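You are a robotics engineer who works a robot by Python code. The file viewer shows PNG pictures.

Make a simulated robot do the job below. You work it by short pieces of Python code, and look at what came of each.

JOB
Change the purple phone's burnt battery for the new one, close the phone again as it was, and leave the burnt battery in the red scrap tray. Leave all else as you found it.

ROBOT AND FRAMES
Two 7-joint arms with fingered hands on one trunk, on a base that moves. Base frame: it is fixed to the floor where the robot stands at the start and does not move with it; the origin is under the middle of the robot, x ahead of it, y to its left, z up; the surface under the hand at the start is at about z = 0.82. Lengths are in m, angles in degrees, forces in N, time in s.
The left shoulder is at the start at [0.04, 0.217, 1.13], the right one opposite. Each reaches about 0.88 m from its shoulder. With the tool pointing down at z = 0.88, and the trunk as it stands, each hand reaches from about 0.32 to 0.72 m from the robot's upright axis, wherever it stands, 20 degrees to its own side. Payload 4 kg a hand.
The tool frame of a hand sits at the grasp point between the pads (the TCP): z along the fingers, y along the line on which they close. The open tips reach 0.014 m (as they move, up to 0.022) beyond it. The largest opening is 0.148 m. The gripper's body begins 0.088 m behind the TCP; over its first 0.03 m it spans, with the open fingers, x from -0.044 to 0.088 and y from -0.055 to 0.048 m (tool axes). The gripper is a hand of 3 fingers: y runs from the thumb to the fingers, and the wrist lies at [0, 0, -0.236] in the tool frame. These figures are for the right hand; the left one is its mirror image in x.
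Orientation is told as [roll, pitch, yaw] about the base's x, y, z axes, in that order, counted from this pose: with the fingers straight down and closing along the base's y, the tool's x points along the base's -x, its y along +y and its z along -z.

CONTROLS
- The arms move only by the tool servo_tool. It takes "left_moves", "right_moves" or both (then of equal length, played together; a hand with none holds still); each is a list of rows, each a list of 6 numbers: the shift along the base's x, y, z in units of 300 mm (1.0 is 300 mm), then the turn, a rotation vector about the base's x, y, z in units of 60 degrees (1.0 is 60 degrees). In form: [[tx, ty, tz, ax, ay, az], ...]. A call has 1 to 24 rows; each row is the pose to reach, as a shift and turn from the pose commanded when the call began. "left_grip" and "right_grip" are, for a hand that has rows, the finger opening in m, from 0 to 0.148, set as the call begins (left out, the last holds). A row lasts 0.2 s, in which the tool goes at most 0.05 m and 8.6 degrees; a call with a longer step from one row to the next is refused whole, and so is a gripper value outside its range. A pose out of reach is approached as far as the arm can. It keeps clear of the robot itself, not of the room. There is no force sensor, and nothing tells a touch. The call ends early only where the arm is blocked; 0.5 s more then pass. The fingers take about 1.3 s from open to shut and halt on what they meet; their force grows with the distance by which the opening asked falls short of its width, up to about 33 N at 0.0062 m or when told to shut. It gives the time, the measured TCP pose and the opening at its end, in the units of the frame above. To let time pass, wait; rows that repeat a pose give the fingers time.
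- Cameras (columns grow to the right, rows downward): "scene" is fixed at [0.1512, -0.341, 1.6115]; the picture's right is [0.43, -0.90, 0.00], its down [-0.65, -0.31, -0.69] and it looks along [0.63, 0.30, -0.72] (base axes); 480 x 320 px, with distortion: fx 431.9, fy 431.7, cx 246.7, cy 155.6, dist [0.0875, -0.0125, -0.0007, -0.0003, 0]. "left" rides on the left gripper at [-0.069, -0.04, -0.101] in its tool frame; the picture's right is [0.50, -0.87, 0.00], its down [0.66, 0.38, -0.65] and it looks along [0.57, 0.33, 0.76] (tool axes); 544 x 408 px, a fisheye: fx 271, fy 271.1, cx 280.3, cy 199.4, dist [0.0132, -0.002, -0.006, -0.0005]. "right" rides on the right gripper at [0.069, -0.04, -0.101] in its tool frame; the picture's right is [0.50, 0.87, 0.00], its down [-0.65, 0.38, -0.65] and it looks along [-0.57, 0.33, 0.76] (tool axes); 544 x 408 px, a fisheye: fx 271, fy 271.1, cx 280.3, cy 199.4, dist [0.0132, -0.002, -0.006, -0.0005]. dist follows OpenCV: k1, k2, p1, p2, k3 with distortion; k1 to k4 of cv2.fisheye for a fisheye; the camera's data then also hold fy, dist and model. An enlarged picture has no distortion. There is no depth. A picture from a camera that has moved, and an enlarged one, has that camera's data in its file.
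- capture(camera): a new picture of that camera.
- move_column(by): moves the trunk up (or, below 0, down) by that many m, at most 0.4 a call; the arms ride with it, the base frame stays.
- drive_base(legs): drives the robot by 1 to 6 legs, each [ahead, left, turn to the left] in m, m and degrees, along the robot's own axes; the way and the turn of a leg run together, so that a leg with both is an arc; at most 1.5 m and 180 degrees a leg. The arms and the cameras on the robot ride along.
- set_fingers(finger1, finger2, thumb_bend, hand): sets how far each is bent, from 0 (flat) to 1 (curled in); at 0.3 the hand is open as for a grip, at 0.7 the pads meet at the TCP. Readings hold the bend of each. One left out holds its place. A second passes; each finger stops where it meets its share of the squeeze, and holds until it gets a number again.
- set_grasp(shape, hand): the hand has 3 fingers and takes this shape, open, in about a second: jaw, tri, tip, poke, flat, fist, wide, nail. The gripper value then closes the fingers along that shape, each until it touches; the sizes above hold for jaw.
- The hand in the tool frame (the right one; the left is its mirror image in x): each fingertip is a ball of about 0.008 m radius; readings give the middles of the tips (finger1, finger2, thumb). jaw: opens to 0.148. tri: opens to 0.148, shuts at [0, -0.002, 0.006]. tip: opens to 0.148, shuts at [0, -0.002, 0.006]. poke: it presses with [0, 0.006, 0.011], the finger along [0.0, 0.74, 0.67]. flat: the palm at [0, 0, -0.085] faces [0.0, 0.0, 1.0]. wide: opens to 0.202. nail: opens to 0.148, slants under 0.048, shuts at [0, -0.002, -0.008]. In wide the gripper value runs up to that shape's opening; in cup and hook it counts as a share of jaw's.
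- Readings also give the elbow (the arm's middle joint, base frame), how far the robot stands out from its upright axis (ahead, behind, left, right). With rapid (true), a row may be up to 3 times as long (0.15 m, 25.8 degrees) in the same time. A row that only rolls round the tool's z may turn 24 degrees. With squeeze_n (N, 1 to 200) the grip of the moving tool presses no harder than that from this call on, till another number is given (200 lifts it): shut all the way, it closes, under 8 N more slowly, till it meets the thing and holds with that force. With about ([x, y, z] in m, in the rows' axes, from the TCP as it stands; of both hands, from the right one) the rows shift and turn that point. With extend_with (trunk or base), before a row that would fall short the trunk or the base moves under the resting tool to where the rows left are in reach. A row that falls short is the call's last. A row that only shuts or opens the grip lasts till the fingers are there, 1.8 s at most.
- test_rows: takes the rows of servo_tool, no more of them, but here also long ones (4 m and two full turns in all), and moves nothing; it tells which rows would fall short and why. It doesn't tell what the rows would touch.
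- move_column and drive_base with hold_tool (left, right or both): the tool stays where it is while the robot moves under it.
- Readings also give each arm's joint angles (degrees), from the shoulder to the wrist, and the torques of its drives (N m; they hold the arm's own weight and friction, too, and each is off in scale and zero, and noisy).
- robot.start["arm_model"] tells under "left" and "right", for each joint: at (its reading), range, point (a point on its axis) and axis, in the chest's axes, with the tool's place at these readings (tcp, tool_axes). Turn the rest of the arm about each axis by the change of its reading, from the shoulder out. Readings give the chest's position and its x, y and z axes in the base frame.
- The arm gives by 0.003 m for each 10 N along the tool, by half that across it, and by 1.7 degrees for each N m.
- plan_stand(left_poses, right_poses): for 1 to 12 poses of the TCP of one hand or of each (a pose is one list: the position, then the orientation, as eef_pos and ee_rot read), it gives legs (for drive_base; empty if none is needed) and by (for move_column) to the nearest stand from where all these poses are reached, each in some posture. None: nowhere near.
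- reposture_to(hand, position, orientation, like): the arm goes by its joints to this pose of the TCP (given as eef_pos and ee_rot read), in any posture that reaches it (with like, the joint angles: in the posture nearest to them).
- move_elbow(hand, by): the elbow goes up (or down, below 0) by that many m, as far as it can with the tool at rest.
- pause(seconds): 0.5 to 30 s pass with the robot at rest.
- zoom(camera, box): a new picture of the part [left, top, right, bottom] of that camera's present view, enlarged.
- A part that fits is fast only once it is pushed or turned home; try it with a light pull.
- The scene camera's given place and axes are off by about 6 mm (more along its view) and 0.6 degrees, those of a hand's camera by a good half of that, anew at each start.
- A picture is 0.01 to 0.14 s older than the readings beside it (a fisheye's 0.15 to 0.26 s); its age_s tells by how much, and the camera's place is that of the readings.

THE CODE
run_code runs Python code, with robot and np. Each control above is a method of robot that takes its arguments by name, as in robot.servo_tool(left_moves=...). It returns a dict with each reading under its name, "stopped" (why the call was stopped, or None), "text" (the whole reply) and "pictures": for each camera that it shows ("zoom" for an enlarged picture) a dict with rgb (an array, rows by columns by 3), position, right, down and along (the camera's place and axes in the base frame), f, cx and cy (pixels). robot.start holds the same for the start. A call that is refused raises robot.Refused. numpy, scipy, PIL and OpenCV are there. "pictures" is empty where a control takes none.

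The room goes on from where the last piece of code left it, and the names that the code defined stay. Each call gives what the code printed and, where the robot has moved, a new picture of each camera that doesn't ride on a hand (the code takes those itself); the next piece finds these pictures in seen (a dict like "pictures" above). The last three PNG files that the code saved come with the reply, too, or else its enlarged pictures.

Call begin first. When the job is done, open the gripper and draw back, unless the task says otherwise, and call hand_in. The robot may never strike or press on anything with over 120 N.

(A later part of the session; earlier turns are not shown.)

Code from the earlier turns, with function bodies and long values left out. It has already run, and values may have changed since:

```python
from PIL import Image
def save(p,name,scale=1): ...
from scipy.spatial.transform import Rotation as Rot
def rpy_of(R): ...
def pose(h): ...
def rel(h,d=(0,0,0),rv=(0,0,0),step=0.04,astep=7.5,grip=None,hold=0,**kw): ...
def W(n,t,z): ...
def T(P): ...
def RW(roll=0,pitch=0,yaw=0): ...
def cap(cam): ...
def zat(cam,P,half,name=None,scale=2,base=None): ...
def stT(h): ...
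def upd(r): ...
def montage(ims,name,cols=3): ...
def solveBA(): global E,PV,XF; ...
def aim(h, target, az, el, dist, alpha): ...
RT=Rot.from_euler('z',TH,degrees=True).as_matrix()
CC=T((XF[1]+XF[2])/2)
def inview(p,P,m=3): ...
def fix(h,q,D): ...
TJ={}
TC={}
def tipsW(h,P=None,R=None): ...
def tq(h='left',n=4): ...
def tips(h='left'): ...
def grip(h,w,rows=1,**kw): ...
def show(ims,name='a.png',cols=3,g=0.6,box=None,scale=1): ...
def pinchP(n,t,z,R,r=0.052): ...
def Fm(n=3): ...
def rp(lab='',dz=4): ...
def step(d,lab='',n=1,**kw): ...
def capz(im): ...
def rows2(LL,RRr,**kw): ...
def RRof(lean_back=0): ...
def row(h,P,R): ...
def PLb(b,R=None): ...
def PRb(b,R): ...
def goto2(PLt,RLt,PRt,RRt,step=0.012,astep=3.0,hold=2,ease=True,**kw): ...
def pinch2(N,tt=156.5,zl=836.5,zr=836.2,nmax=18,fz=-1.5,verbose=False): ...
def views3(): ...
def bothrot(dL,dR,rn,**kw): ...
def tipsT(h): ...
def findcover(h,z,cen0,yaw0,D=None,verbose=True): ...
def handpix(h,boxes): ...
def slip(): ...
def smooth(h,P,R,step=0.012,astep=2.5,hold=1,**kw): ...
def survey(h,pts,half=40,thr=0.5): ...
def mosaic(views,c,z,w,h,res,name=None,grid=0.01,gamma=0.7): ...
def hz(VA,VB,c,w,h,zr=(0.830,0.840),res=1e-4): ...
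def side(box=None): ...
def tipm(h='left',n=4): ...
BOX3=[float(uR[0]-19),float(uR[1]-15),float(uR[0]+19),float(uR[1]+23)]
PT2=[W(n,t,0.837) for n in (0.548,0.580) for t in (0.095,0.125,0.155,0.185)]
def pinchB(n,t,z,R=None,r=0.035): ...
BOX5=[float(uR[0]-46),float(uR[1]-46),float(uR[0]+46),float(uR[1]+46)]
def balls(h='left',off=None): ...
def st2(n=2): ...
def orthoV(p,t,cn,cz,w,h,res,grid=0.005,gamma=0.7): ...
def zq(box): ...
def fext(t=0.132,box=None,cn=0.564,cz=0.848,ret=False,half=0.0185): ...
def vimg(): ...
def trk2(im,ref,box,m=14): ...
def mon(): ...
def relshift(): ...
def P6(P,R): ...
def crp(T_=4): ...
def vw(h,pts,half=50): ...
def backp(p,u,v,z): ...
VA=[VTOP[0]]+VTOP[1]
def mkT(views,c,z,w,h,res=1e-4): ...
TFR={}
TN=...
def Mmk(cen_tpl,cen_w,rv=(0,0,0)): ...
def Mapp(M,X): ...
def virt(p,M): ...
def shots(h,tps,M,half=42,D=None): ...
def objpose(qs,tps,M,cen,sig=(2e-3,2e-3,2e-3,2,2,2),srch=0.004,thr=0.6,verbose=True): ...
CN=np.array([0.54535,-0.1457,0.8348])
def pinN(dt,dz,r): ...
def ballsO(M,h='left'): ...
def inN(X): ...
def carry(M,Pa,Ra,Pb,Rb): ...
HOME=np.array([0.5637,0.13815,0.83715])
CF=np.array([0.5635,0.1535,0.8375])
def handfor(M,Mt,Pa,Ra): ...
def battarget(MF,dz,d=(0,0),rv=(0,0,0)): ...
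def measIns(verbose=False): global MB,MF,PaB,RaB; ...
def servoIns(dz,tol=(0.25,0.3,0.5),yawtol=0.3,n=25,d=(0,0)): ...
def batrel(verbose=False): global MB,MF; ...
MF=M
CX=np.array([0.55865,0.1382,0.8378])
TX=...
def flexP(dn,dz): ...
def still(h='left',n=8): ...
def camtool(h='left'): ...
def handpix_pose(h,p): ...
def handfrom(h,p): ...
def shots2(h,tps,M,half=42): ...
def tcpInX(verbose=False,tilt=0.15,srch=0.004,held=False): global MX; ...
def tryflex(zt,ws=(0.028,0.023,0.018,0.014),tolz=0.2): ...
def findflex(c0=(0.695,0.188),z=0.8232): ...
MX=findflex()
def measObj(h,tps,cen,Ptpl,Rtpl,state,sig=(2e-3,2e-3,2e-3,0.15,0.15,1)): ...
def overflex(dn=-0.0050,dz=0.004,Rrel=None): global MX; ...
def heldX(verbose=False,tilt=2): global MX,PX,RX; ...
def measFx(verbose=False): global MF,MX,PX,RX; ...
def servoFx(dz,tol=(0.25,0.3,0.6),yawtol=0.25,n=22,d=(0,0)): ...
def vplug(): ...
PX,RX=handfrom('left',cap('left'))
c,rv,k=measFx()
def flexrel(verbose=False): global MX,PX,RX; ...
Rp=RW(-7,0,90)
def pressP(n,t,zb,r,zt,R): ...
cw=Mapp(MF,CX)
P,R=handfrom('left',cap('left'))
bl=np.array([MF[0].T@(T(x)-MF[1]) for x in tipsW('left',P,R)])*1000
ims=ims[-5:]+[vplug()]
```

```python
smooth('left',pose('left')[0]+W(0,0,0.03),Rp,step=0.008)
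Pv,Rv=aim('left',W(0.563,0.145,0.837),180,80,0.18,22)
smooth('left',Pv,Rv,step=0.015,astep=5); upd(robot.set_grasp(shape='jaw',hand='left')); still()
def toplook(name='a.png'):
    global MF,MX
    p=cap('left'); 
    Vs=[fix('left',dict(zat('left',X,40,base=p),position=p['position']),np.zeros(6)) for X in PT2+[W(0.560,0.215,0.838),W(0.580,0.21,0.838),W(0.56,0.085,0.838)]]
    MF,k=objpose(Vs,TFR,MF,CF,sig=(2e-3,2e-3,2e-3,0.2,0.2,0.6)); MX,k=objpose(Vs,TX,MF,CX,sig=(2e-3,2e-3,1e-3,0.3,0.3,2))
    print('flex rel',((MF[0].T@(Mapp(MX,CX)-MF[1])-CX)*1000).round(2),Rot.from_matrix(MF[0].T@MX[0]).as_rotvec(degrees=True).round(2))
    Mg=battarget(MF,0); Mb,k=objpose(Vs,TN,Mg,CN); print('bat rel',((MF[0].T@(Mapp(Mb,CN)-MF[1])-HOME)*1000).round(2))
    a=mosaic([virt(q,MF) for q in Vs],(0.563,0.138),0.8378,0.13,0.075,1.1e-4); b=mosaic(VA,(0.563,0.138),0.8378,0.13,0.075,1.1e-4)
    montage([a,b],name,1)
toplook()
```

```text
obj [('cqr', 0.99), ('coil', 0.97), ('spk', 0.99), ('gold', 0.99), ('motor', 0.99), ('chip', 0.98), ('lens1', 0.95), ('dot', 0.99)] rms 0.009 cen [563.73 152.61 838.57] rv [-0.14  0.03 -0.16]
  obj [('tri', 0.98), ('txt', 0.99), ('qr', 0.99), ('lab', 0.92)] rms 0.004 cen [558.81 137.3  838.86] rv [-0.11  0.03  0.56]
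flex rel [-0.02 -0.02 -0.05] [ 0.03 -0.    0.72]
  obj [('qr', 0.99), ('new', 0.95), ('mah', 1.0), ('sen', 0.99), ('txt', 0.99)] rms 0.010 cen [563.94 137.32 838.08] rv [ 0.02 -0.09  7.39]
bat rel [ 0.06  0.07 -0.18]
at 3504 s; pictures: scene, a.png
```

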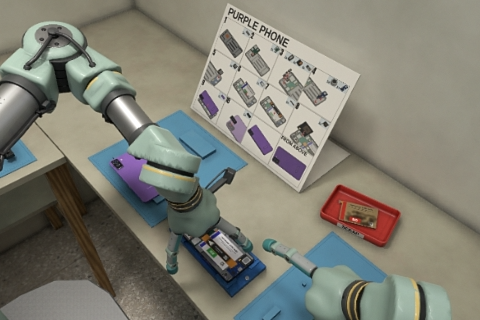

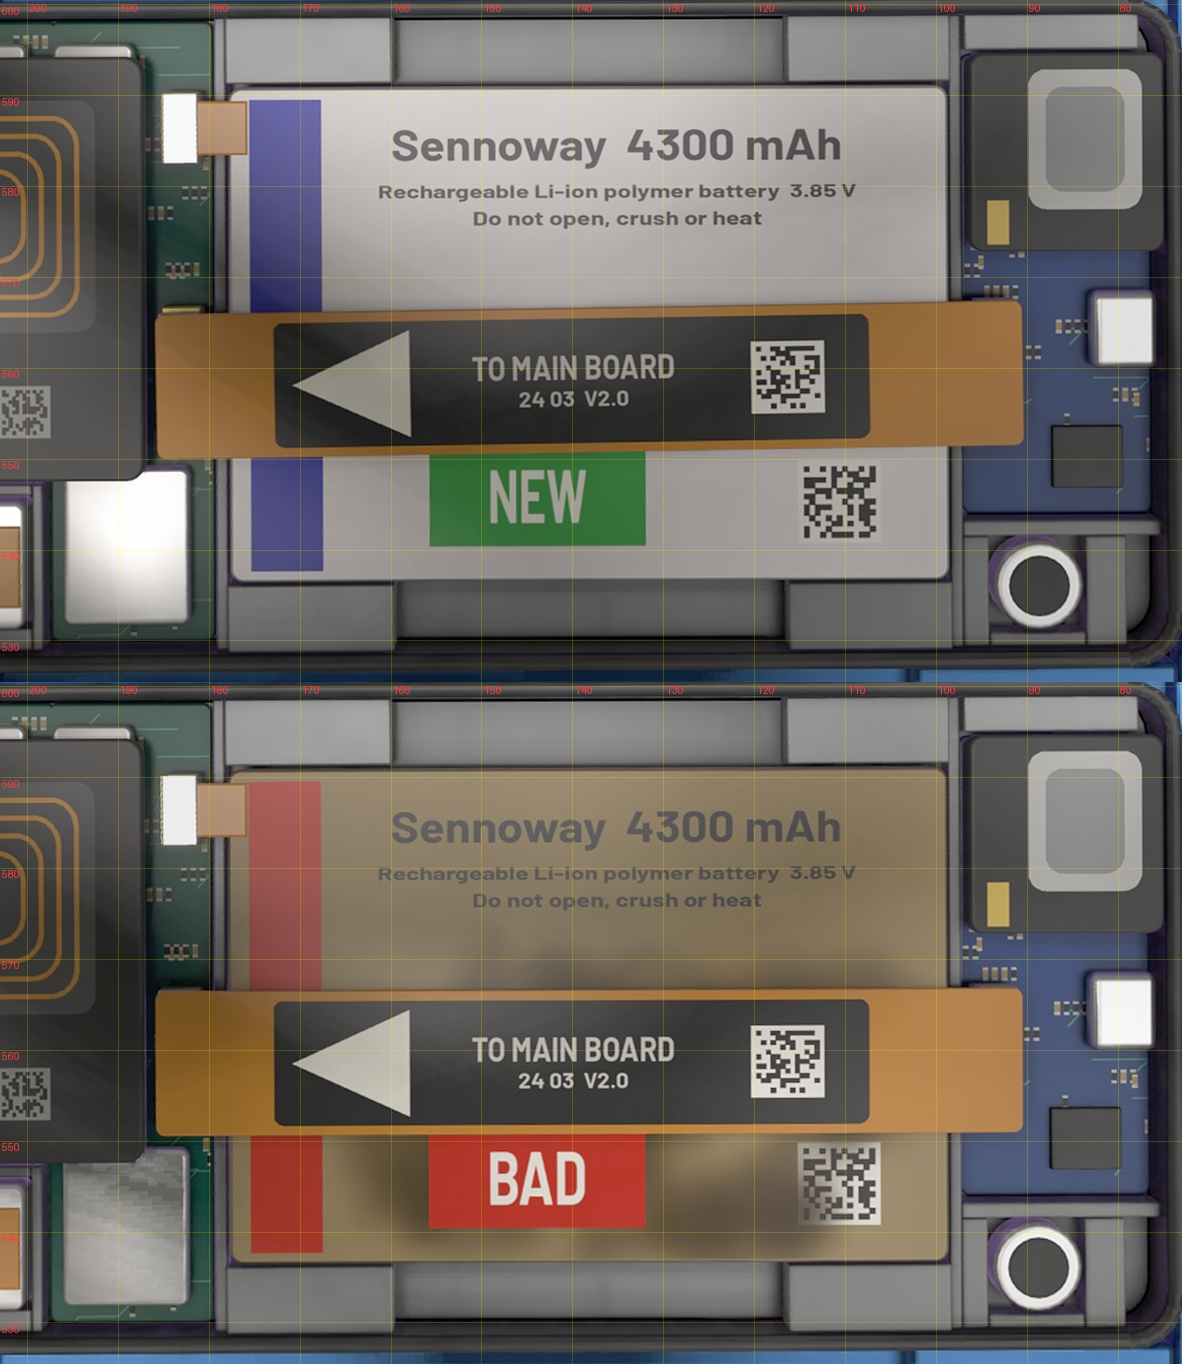

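```python
grip('left',0.080,rows=3,squeeze_n=200); Rp=RW(-6,0,90)
cw=Mapp(MF,CX)
smooth('left',pressP(0.5575,0.1378,0.880,0.048,0.006,Rp),Rp,step=0.012,astep=5)
smooth('left',pressP(0.5575,0.1378,0.853,0.048,0.006,Rp),Rp,step=0.006); still()
def ballsF():
    global MF
    Mf=Mmk(CF,Mapp(MF,CF),(0,0,Rot.from_matrix(MF[0]).as_rotvec(degrees=True)[2]))
    qs,P,R=shots2('left',TFR,Mf); MF,k=objpose(qs,TFR,Mf,CF,sig=(2e-3,2e-3,2e-3,0.15,0.15,0.6),verbose=False)
    bl=np.array([MF[0].T@(T(x)-MF[1]) for x in tipsW('left',P,R)])*1000; print(bl.round(1).tolist(),k); return bl
bl=ballsF(); e=np.array([557.5,138.2])-bl[:2,:2].mean(0)
if np.abs(e).max()>0.8: rel('left',W(e[0]/1000,e[1]/1000,0),hold=2); still(); bl=ballsF()
t0=tq('left',3).mean(0); upd(robot.move_column(by=-(bl[:2,2].mean()-849.5)/1000))
for i in range(12):
    upd(robot.move_column(by=-0.0008)); still('left',3); f=Fm(2); print(f.round(1))
    if f[2]<-7: break
bl=ballsF(); a=side(BOX5)
upd(robot.move_column(by=0.004)); upd(robot.move_column(by=0.008)); show([a],'b.png',1,0.7,scale=2)
smooth('left',pose('left')[0]+W(0,0,0.03),Rp,step=0.008)
smooth('left',Pv,Rv,step=0.015,astep=5); grip('left',0.13,rows=3); still(); toplook()
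```

```text
[[556.9, 178.8, 852.6], [557.8, 96.9, 853.3], [629.1, 137.3, 860.7]] 7
[ 0.1  0.2 -0.1]
[0.  0.3 0.2]
[-0.2  0.2 -0.5]
[ 0.9 -0.  -2.8]
[ 0.6 -0.5 -3.5]
[ 1.3 -0.9 -5.5]
[ 0.6 -1.3 -9.1]
[[556.7, 180.1, 847.9], [557.8, 96.4, 847.5], [629.5, 137.5, 854.6]] 7
  obj [('cqr', 0.99), ('coil', 0.96), ('spk', 0.99), ('gold', 0.99), ('motor', 0.99), ('chip', 0.98), ('lens1', 0.95), ('dot', 0.99)] rms 0.012 cen [564.03 152.61 838.27] rv [-0.14 -0.04 -0.25]
  obj [('tri', 0.98), ('txt', 0.99), ('qr', 0.99), ('lab', 0.92)] rms 0.007 cen [559.12 137.33 838.63] rv [-0.19 -0.05  0.45]
flex rel [ 0.   -0.01  0.02] [-0.04 -0.    0.7 ]
  obj [('qr', 0.99), ('new', 0.94), ('mah', 0.99), ('sen', 0.99), ('txt', 1.0)] rms 0.018 cen [564.21 137.3  837.6 ] rv [-0.1  -0.17  7.29]
bat rel [ 0.04  0.04 -0.36]
at 3547 s; pictures: scene, b.png, a.png
```

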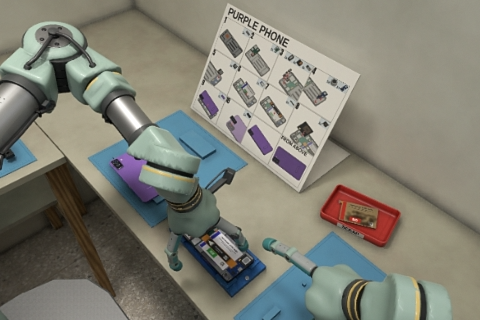

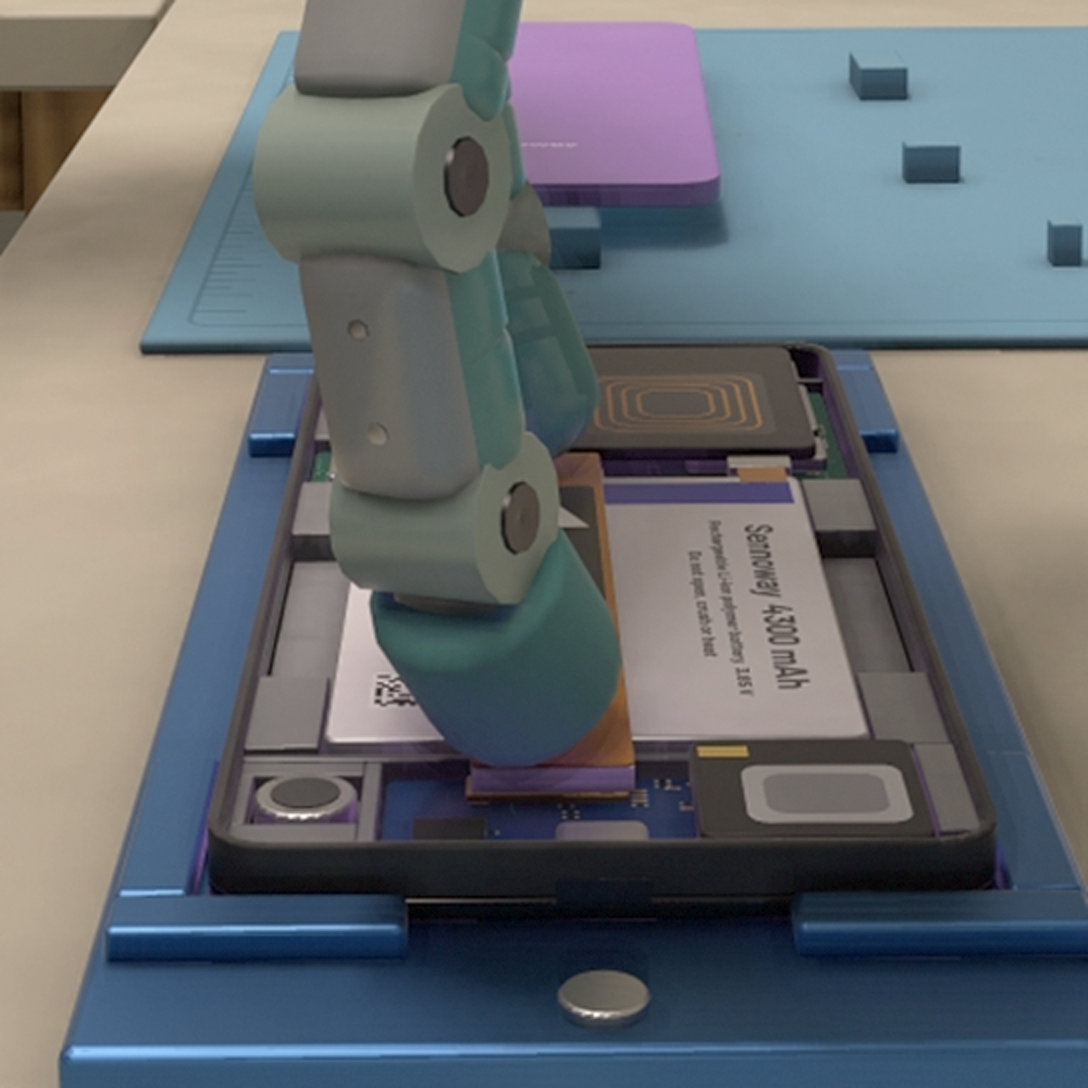

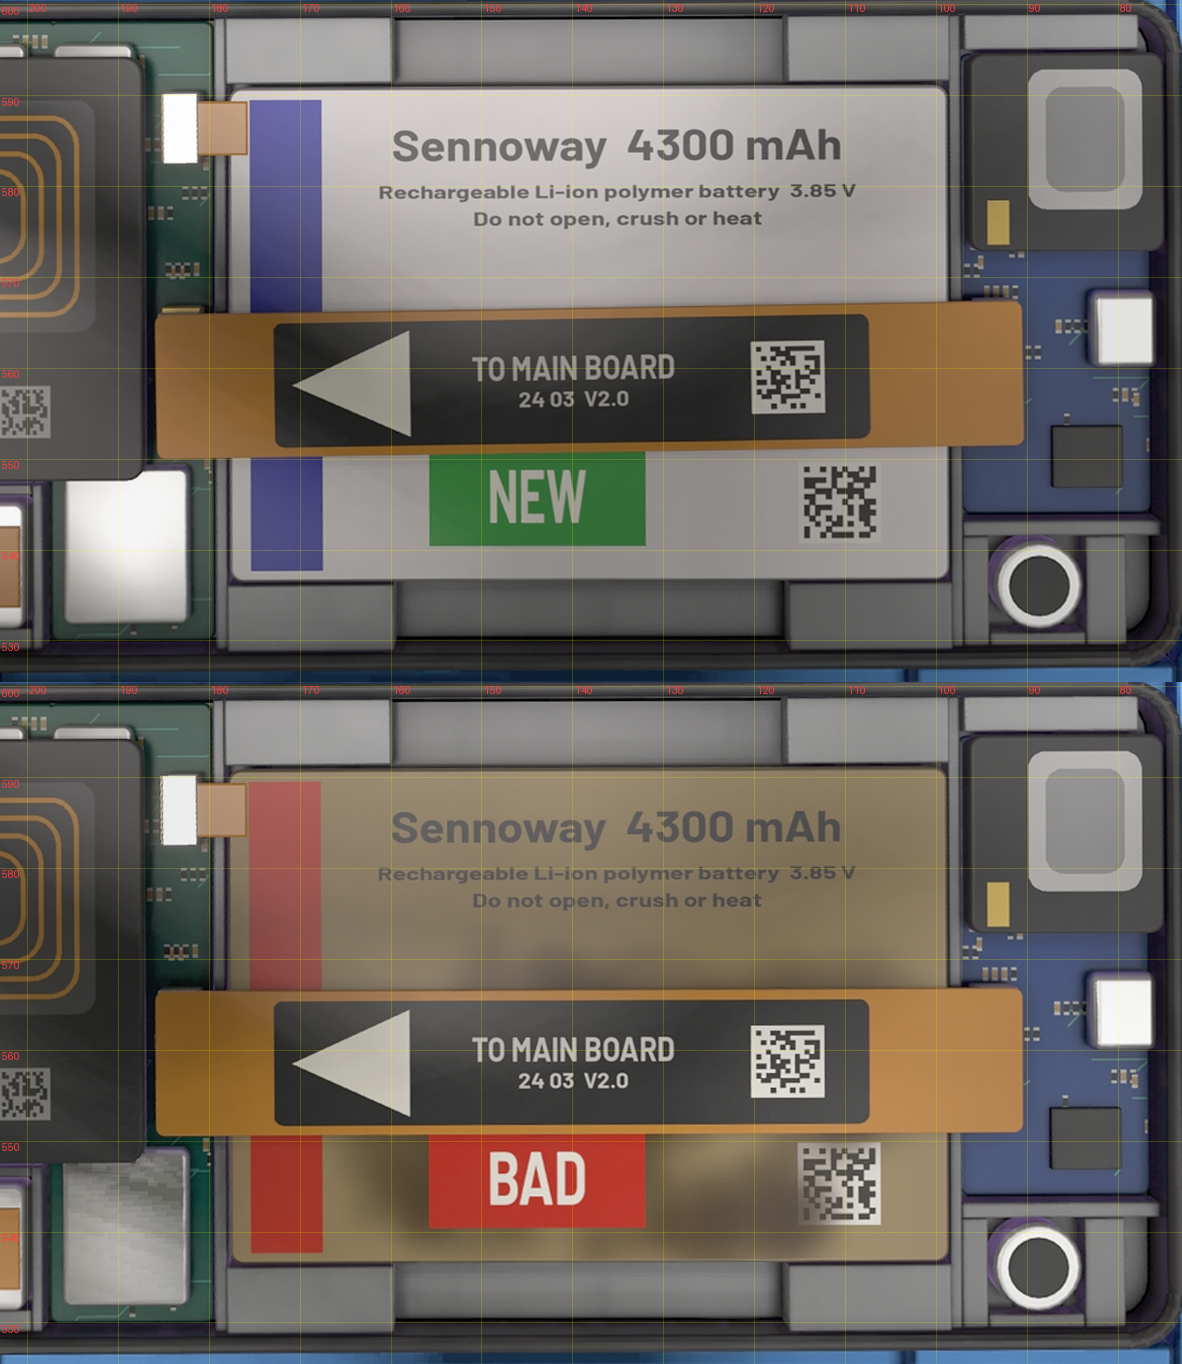

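```python
print(CC,{k:(v['c'],v['w'],v['h']) for k,v in TC.items()})
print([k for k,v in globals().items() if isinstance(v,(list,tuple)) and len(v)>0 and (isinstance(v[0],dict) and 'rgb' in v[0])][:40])
Pv,Rv=aim('left',W(0.5567,0.43,0.835),180,80,0.20,22)
smooth('left',Pv+W(0,0,0.01),Rv,step=0.02,astep=5); still(); stT('left')
def vw2(h,pts,half=40):
    p=cap(h); return [fix(h,dict(zat(h,X,half,base=p),position=p['position']),np.zeros(6)) for X in pts if inview(p,X,8)]
PC=[W(0.5567+a,0.43+b,0.835) for a in (-0.02,0.02) for b in (-0.065,-0.022,0.022,0.065)]
VC1=vw2('left',PC)
Pv,Rv=aim('left',W(0.5567,0.43,0.835),150,58,0.19,22)
smooth('left',Pv+W(0,0,0.005),Rv,step=0.02,astep=5); still(); VC2=vw2('left',PC)
montage([mosaic(V_,(0.5567,0.43),0.8353,0.18,0.09,1.4e-4) for V_ in (VC1,VC2)],'a.png',1)
```

```text
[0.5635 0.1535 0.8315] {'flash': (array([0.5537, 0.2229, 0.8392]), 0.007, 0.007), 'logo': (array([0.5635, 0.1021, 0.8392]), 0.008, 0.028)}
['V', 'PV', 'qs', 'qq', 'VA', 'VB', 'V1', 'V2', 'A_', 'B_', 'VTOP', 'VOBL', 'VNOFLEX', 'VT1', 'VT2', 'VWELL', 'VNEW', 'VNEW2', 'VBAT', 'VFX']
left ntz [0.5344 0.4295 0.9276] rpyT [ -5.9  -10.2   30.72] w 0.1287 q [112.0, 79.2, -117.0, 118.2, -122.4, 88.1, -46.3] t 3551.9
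at 3556 s; pictures: scene, a.png
```

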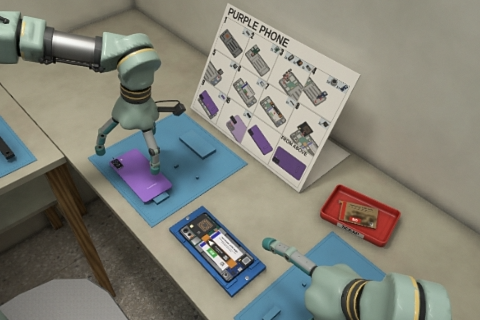

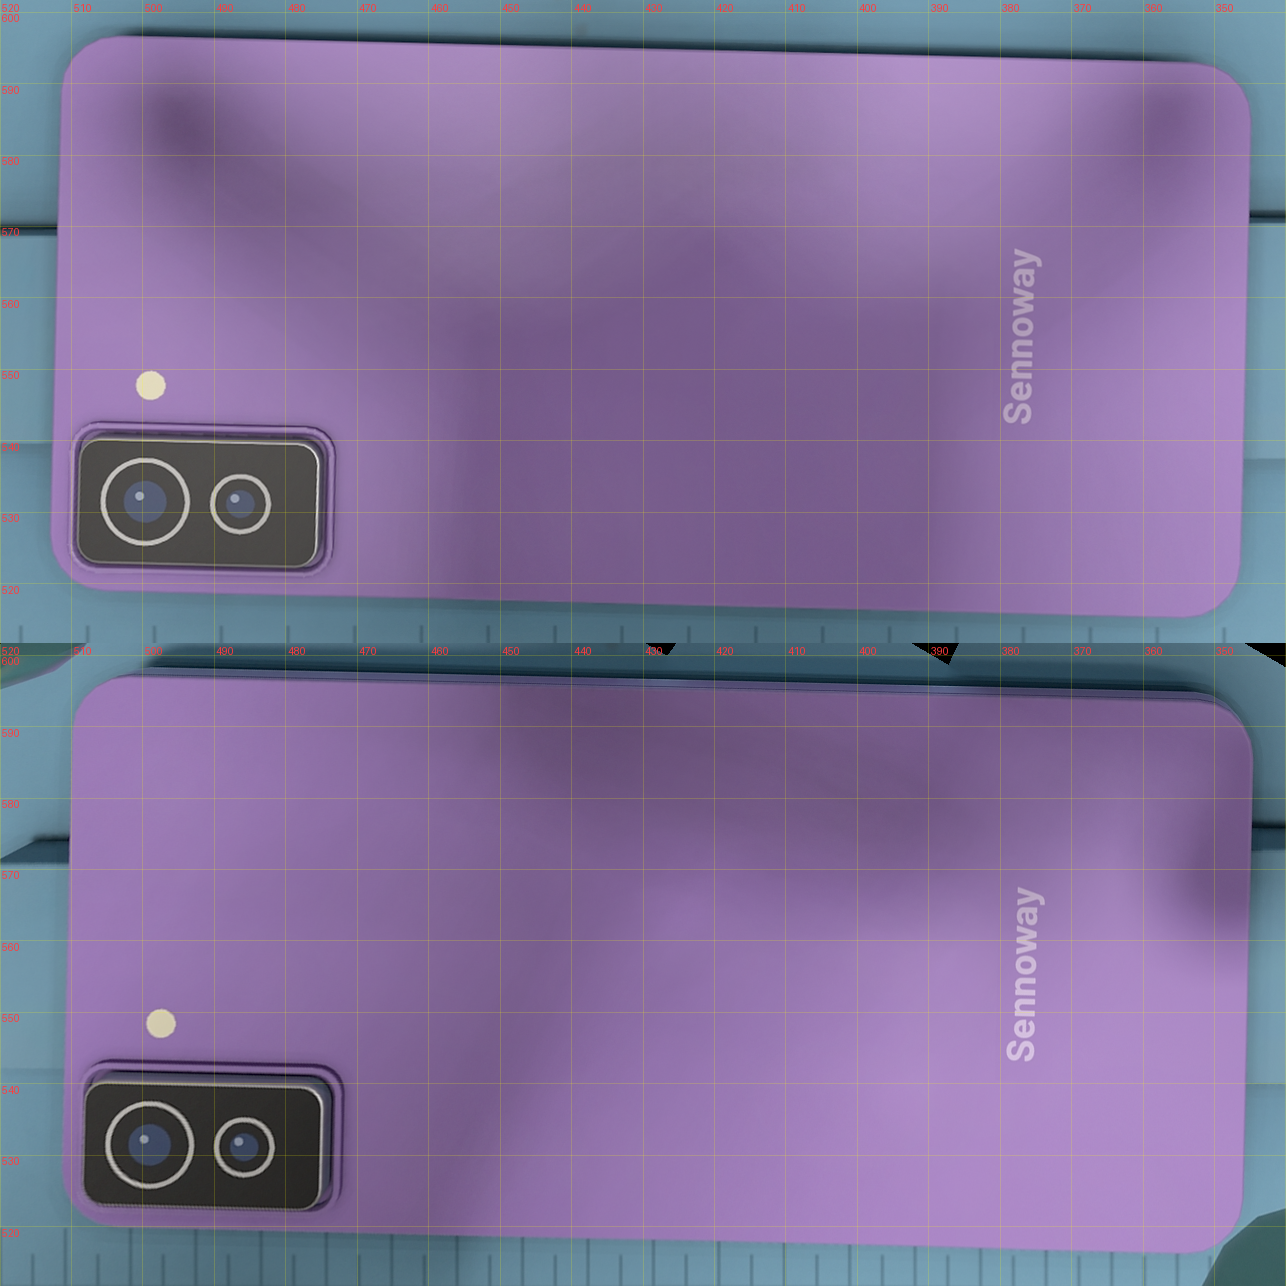

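```python
stT('left'); stT('right'); tips('left')
save(cap('scene'),'a.png',2); save(cap('left'),'b.png',1.5); save(cap('right'),'c.png',1.5)
print({k:(v['c'],v['w'],v['h']) for k,v in TC.items()}, CC, CF)
```

```text
left ntz [0.5617 0.4285 0.9158] rpyT [4.8  8.8  0.22] w 0.1288 q [111.8, 59.6, -125.9, 96.3, -110.4, 98.8, -88.8] t 3555.5
right ntz [ 0.5622 -0.0572  0.9541] rpyT [ 25.3  -36.1   51.22] w 0.1476 q [68.0, 45.5, -67.6, 114.5, -103.4, 74.1, 71.9] t 3555.5
jaw [[-63.9, 36.6, 6.3], [62.2, 36.3, 6.2], [0.6, -72.8, 5.4]] r [73.6 72.  72.8] [0.35, 0.35, 0.36] 0.1288
{'flash': (array([0.5537, 0.2229, 0.8392]), 0.007, 0.007), 'logo': (array([0.5635, 0.1021, 0.8392]), 0.008, 0.028)} [0.5635 0.1535 0.8315] [0.5635 0.1535 0.8375]
at 3556 s; pictures: a.png, b.png, c.png
```

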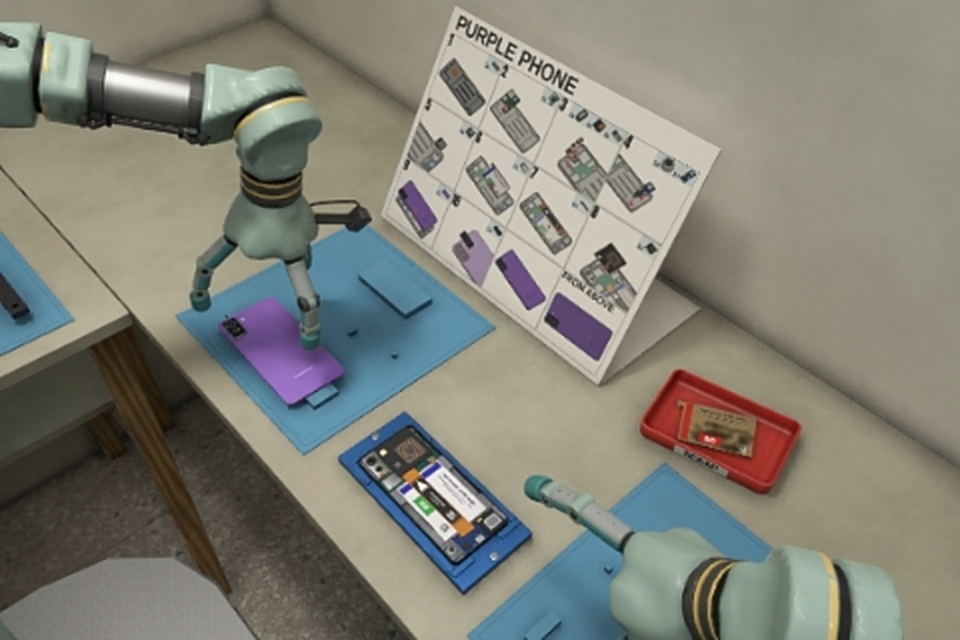

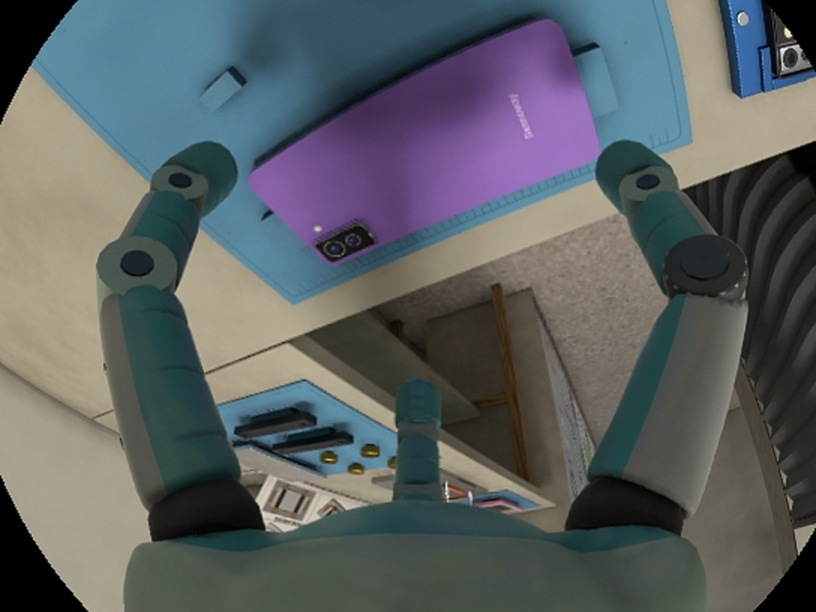

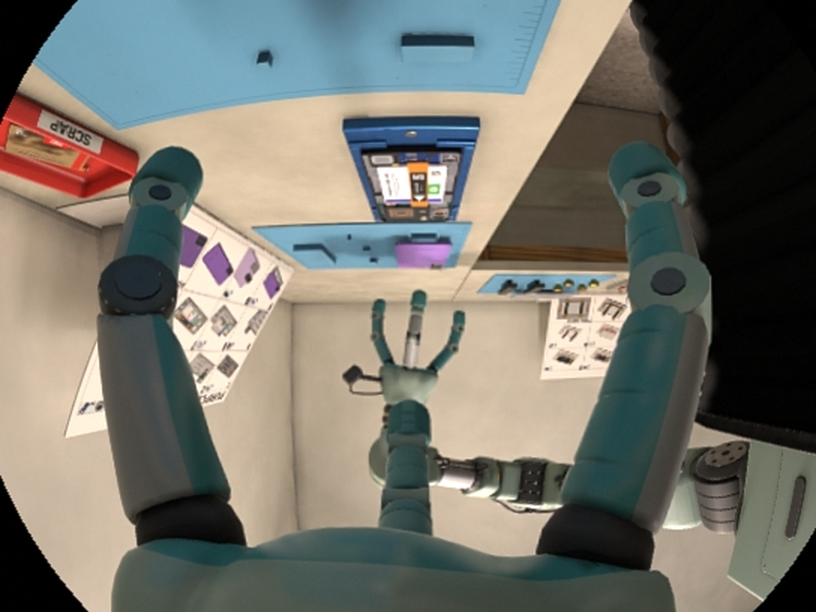

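```python
q=robot.zoom(camera='scene',box=[190,70,310,150])['pictures']['zoom']; save(q,'a.png',2)
q=robot.zoom(camera='scene',box=[250,110,340,190])['pictures']['zoom']; save(q,'b.png',2)
a=mosaic(VC1,(0.556,0.429),0.8353,0.19,0.11,1.6e-4); Image.fromarray(a).save('c.png')
```

```text
at 3556 s; pictures: a.png, b.png, c.png
```

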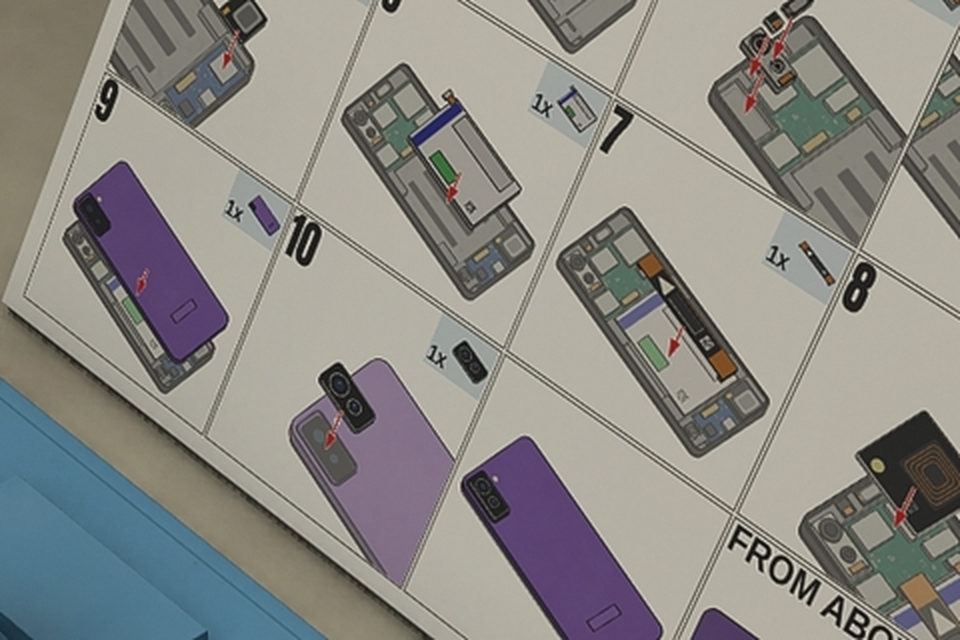

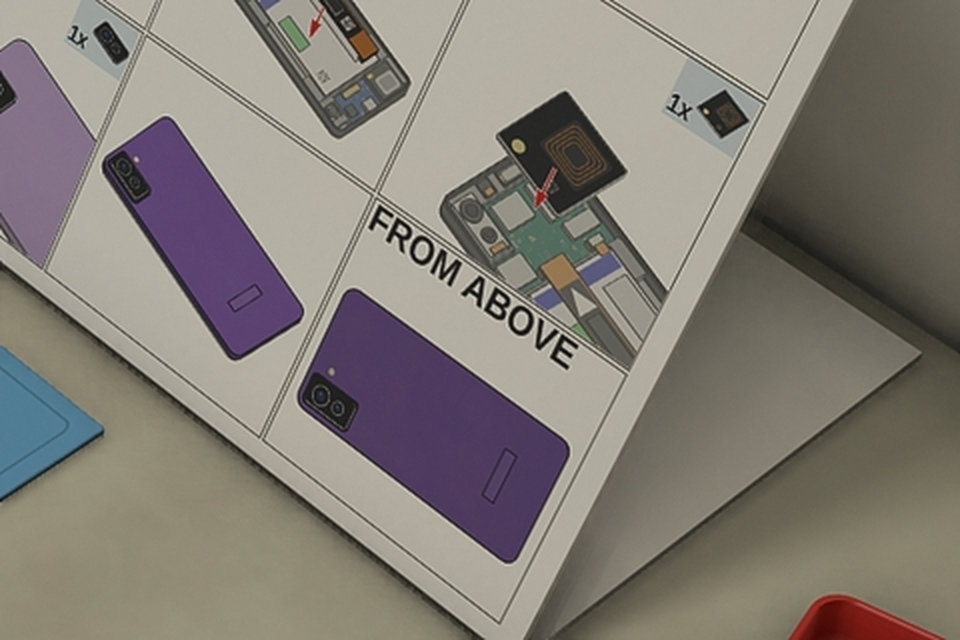

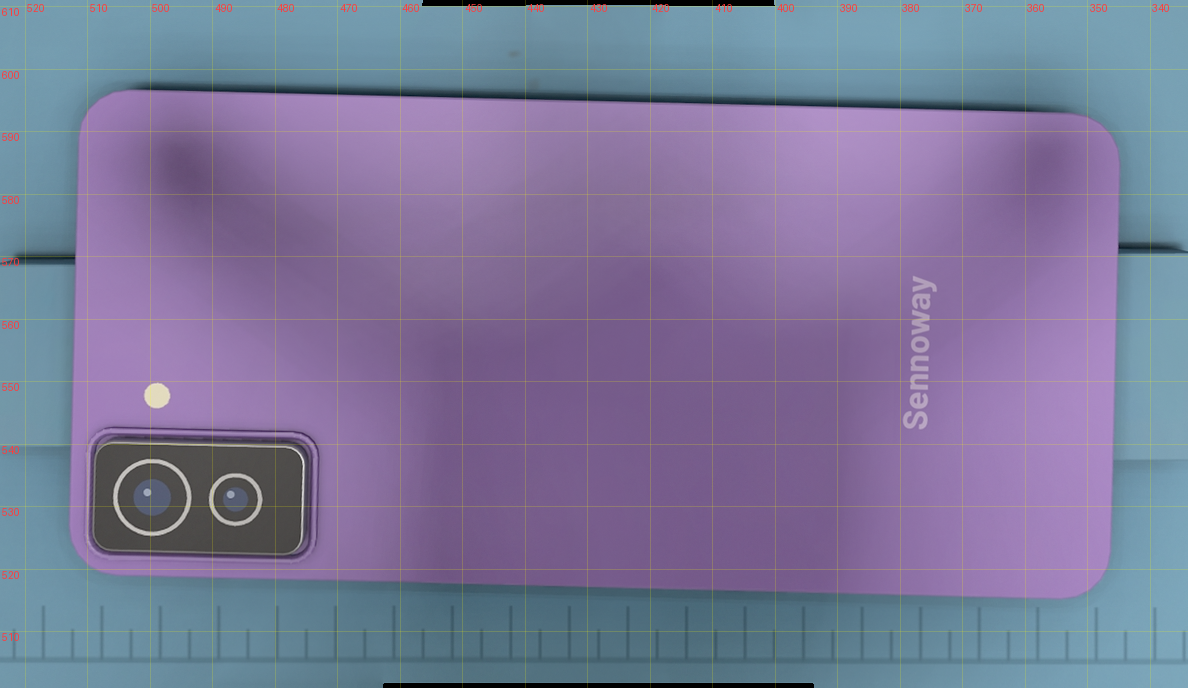

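```python
CCV=np.array([0.5635,0.1535,0.8392])
MC=Mmk(CCV,(0.5563,0.4287,0.8353),(0,0,-1.4))
MC,k=objpose(VC1,TC,MC,CCV,sig=(2e-3,2e-3,2e-3,0.1,0.1,2))
MC2,k=objpose(VC2,TC,MC,CCV,sig=(2e-3,2e-3,2e-3,0.1,0.1,2))
V1=[virt(q,MC) for q in VC1]; V2=[virt(q,MC2) for q in VC2]
for nm,X in [('big',(0.5315,0.4995,0.8353)),('small',(0.5312,0.4863,0.8353))]:
    c=MC[0].T@(np.array(X)-MC[1]); print(nm,c, hz(V1,V2,c[:2],0.014,0.014,zr=(0.838,0.844)))
print('flash',hz(V1,V2,TC['flash']['c'][:2],0.007,0.007,zr=(0.836,0.842)))
a=mosaic(V1,(0.5635,0.1535),0.8392,0.18,0.09,1.5e-4); b=mosaic(V2,(0.5635,0.1535),0.8392,0.18,0.09,1.5e-4)
montage([a,b],'a.png',1)
print({k:v['c'] for k,v in TJ.items()}, [T(x) for x in XF]); print({k:v['c'] for k,v in TFR.items()})
```

```text
obj [('flash', 0.94), ('logo', 0.93)] rms 0.001 cen [556.11 428.95 836.7 ] rv [ 0.    0.   -1.43]
  obj [('flash', 0.95), ('logo', 0.92)] rms 0.000 cen [556.4  428.19 835.05] rv [-0.   -0.   -1.41]
big [0.5371 0.2234 0.8378] (np.float64(841.3), 0.97)
small [0.5372 0.2102 0.8378] (np.float64(841.4), 0.98)
flash (np.float64(839.2), 0.99)
{'SL': array([0.5635, 0.2501, 0.8315]), 'SR': array([0.5635, 0.0569, 0.8315])} [array([0.5537, 0.2229, 0.8392]), array([0.5635, 0.2501, 0.8315]), array([0.5635, 0.0569, 0.8315]), array([0.5635, 0.1021, 0.8392])]
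{'cqr': array([0.5548, 0.2005, 0.838 ]), 'coil': array([0.5768, 0.2052, 0.838 ]), 'spk': array([0.585 , 0.0835, 0.8378]), 'gold': array([0.5757, 0.093 , 0.8377]), 'motor': array([0.536 , 0.0888, 0.836 ]), 'chip': array([0.55 , 0.082, 0.834]), 'lens1': array([0.5385, 0.2095, 0.8373]), 'dot': array([0.5547, 0.2233, 0.838 ])}
at 3556 s; pictures: a.png
```

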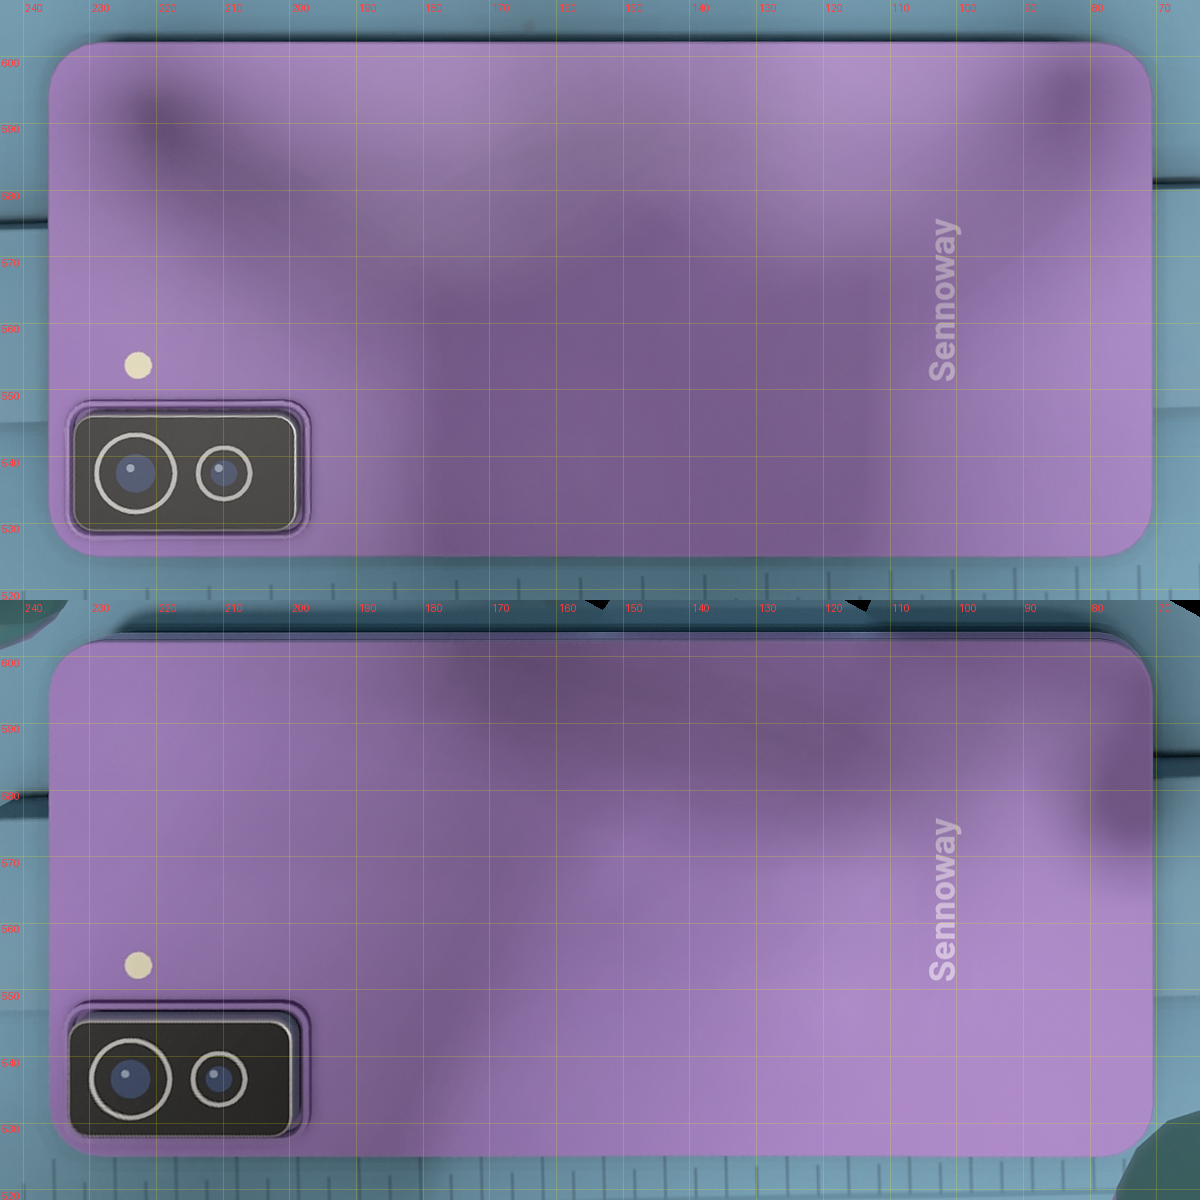

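```python
TCV=dict(TC)
TCV['big']=mkT(V1,(0.5376,0.2233),0.8413,0.013,0.013); TCV['small']=mkT(V1,(0.5376,0.2101),0.8413,0.010,0.010)
P,R=aim('left',W(0.5635,0.1535,0.838),180,88,0.175,41)
print(T(P),rpy_of(RT.T@R))
print(robot.test_rows(left_moves=[row('left',P,R)])['text'][:600])
a=mosaic(VA,(0.5635,0.1535),0.8377,0.21,0.10,1.6e-4); Image.fromarray(a).save('a.png')
```

```text
[0.5712 0.1536 0.8842] [-22.0431 -33.0249  36.6099]
left hand would fall short: row 1 (row 1: joint 5 at its end (1 is at the shoulder); short by 0.035 m and 7.0 degrees; another posture of the arm reaches the last pose; with extend_with the robot looks for a place from which the rows are in reach)
left fingertips at the last pose, as now bent (base frame): [[0.64, -0.021, 0.901], [0.538, -0.049, 0.833], [0.594, -0.139, 0.901]]
at 3556 s; pictures: scene, a.png
```

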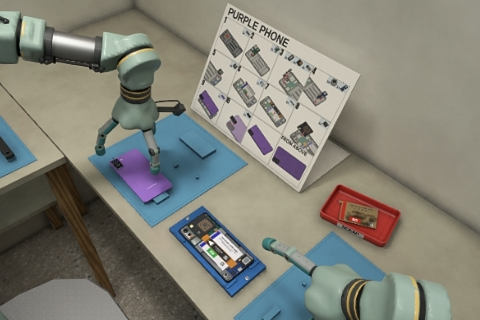

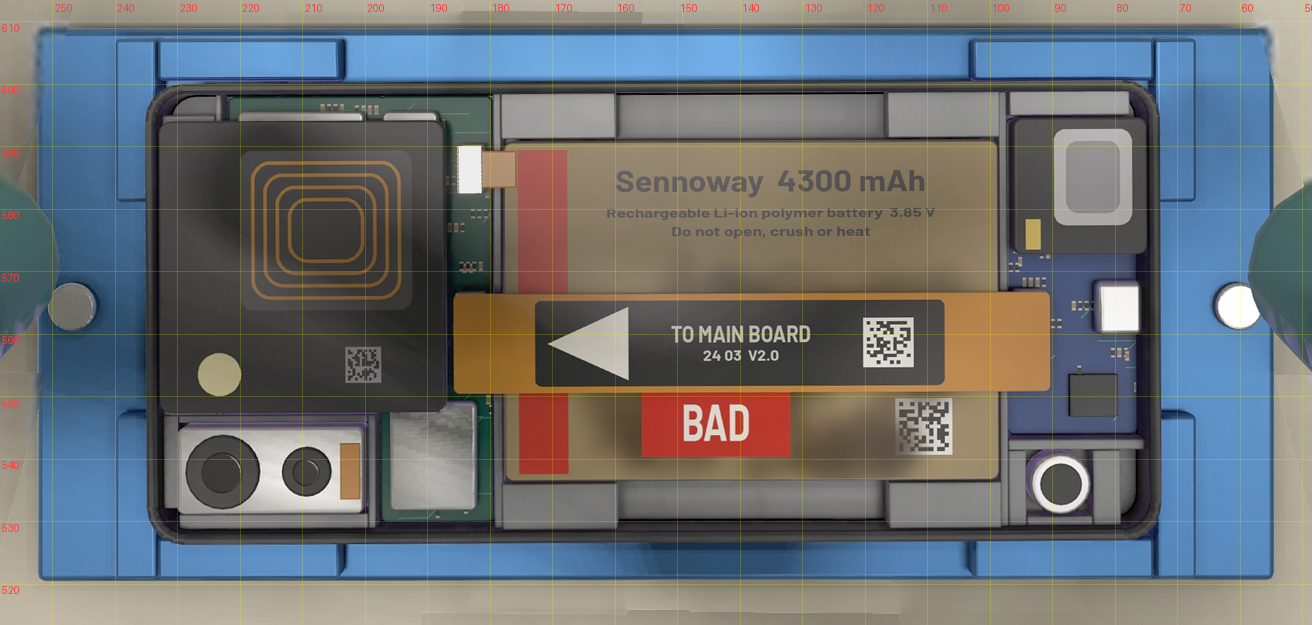

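```python
ims=[]
for c in [(0.595,0.228),(0.599,0.1535),(0.595,0.079),(0.532,0.228),(0.528,0.1535),(0.532,0.079)]:
    ims.append(mosaic(VA,c,0.8377,0.022,0.018,5e-5,grid=0.002,gamma=0.55))
montage(ims,'a.png',3)
print(len(VA),[ (T(q['position'])*1000).round(0) for q in VA])
```

```text
11 [array([ 594.,  152., 1016.]), array([ 594.,  152., 1016.]), array([ 594.,  152., 1016.]), array([ 594.,  152., 1016.]), array([ 594.,  152., 1016.]), array([ 594.,  152., 1016.]), array([ 594.,  152., 1016.]), array([ 594.,  152., 1016.]), array([ 594.,  152., 1016.]), array([ 594.,  152., 1016.]), array([ 594.,  152., 1016.])]
at 3556 s; pictures: a.png
```

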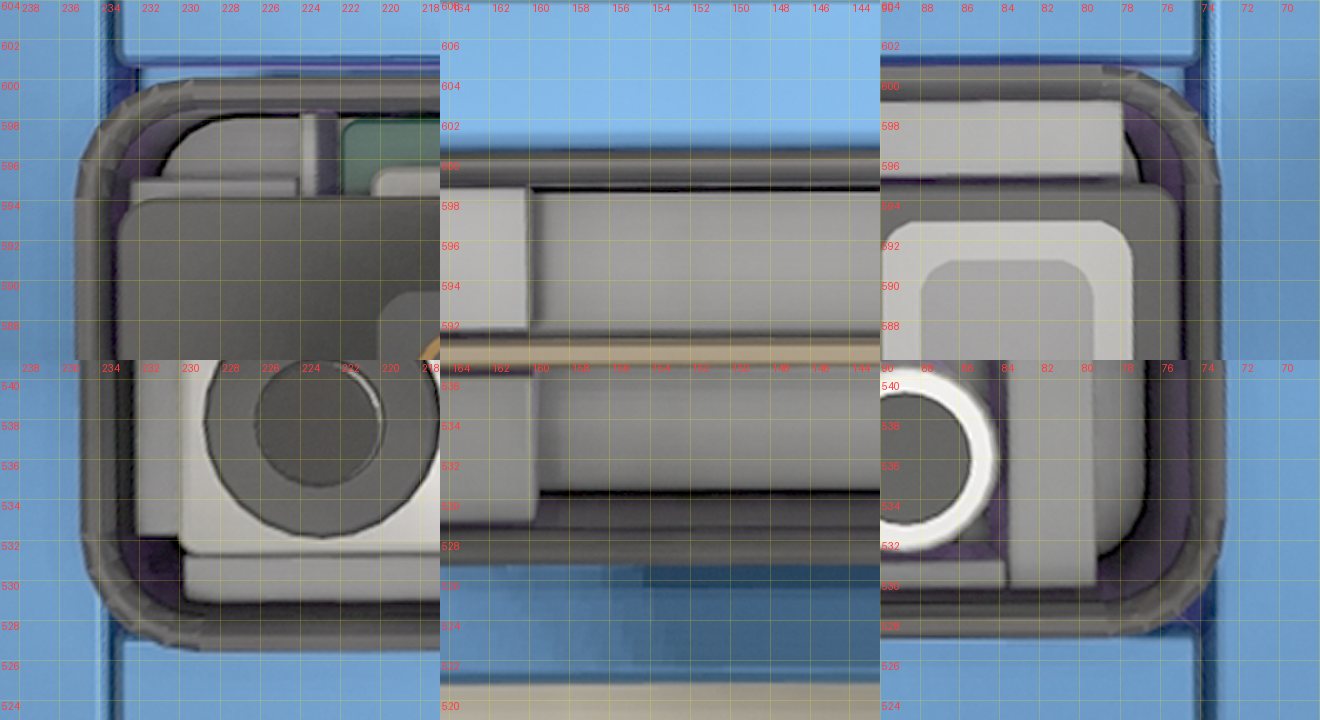

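```python
MCH=Mmk(CCV,(0.5636,0.1540,0.8392),(0,0,0.26))   # cover home in the frame's template coordinates
def comp(A,B): return A[0]@B[0],A[0]@B[1]+A[1]
Rg=RW(-9,0,0)
P=pinchP(0.5635,0.152,0.905,Rg); print(T(P))
print(robot.test_rows(left_moves=[row('left',P,Rg)])['text'][:400])
smooth('left',P,Rg,step=0.03,astep=4,left_grip=0.106); still(); stT('left')
p=cap('left'); save(p,'a.png',1.5)
```

```text
[0.5635 0.1273 0.915 ]
every row is in reach
left fingertips at the last pose, as now bent (base frame): [[0.642, -0.08, 0.902], [0.525, -0.035, 0.902], [0.543, -0.158, 0.919]]
left ntz [0.5629 0.128  0.914 ] rpyT [-8.7   0.1  -0.18] w 0.1045 q [97.7, 37.5, -104.5, 113.7, -110.0, 83.1, -39.5] t 3561.7
at 3562 s; pictures: scene, a.png
```

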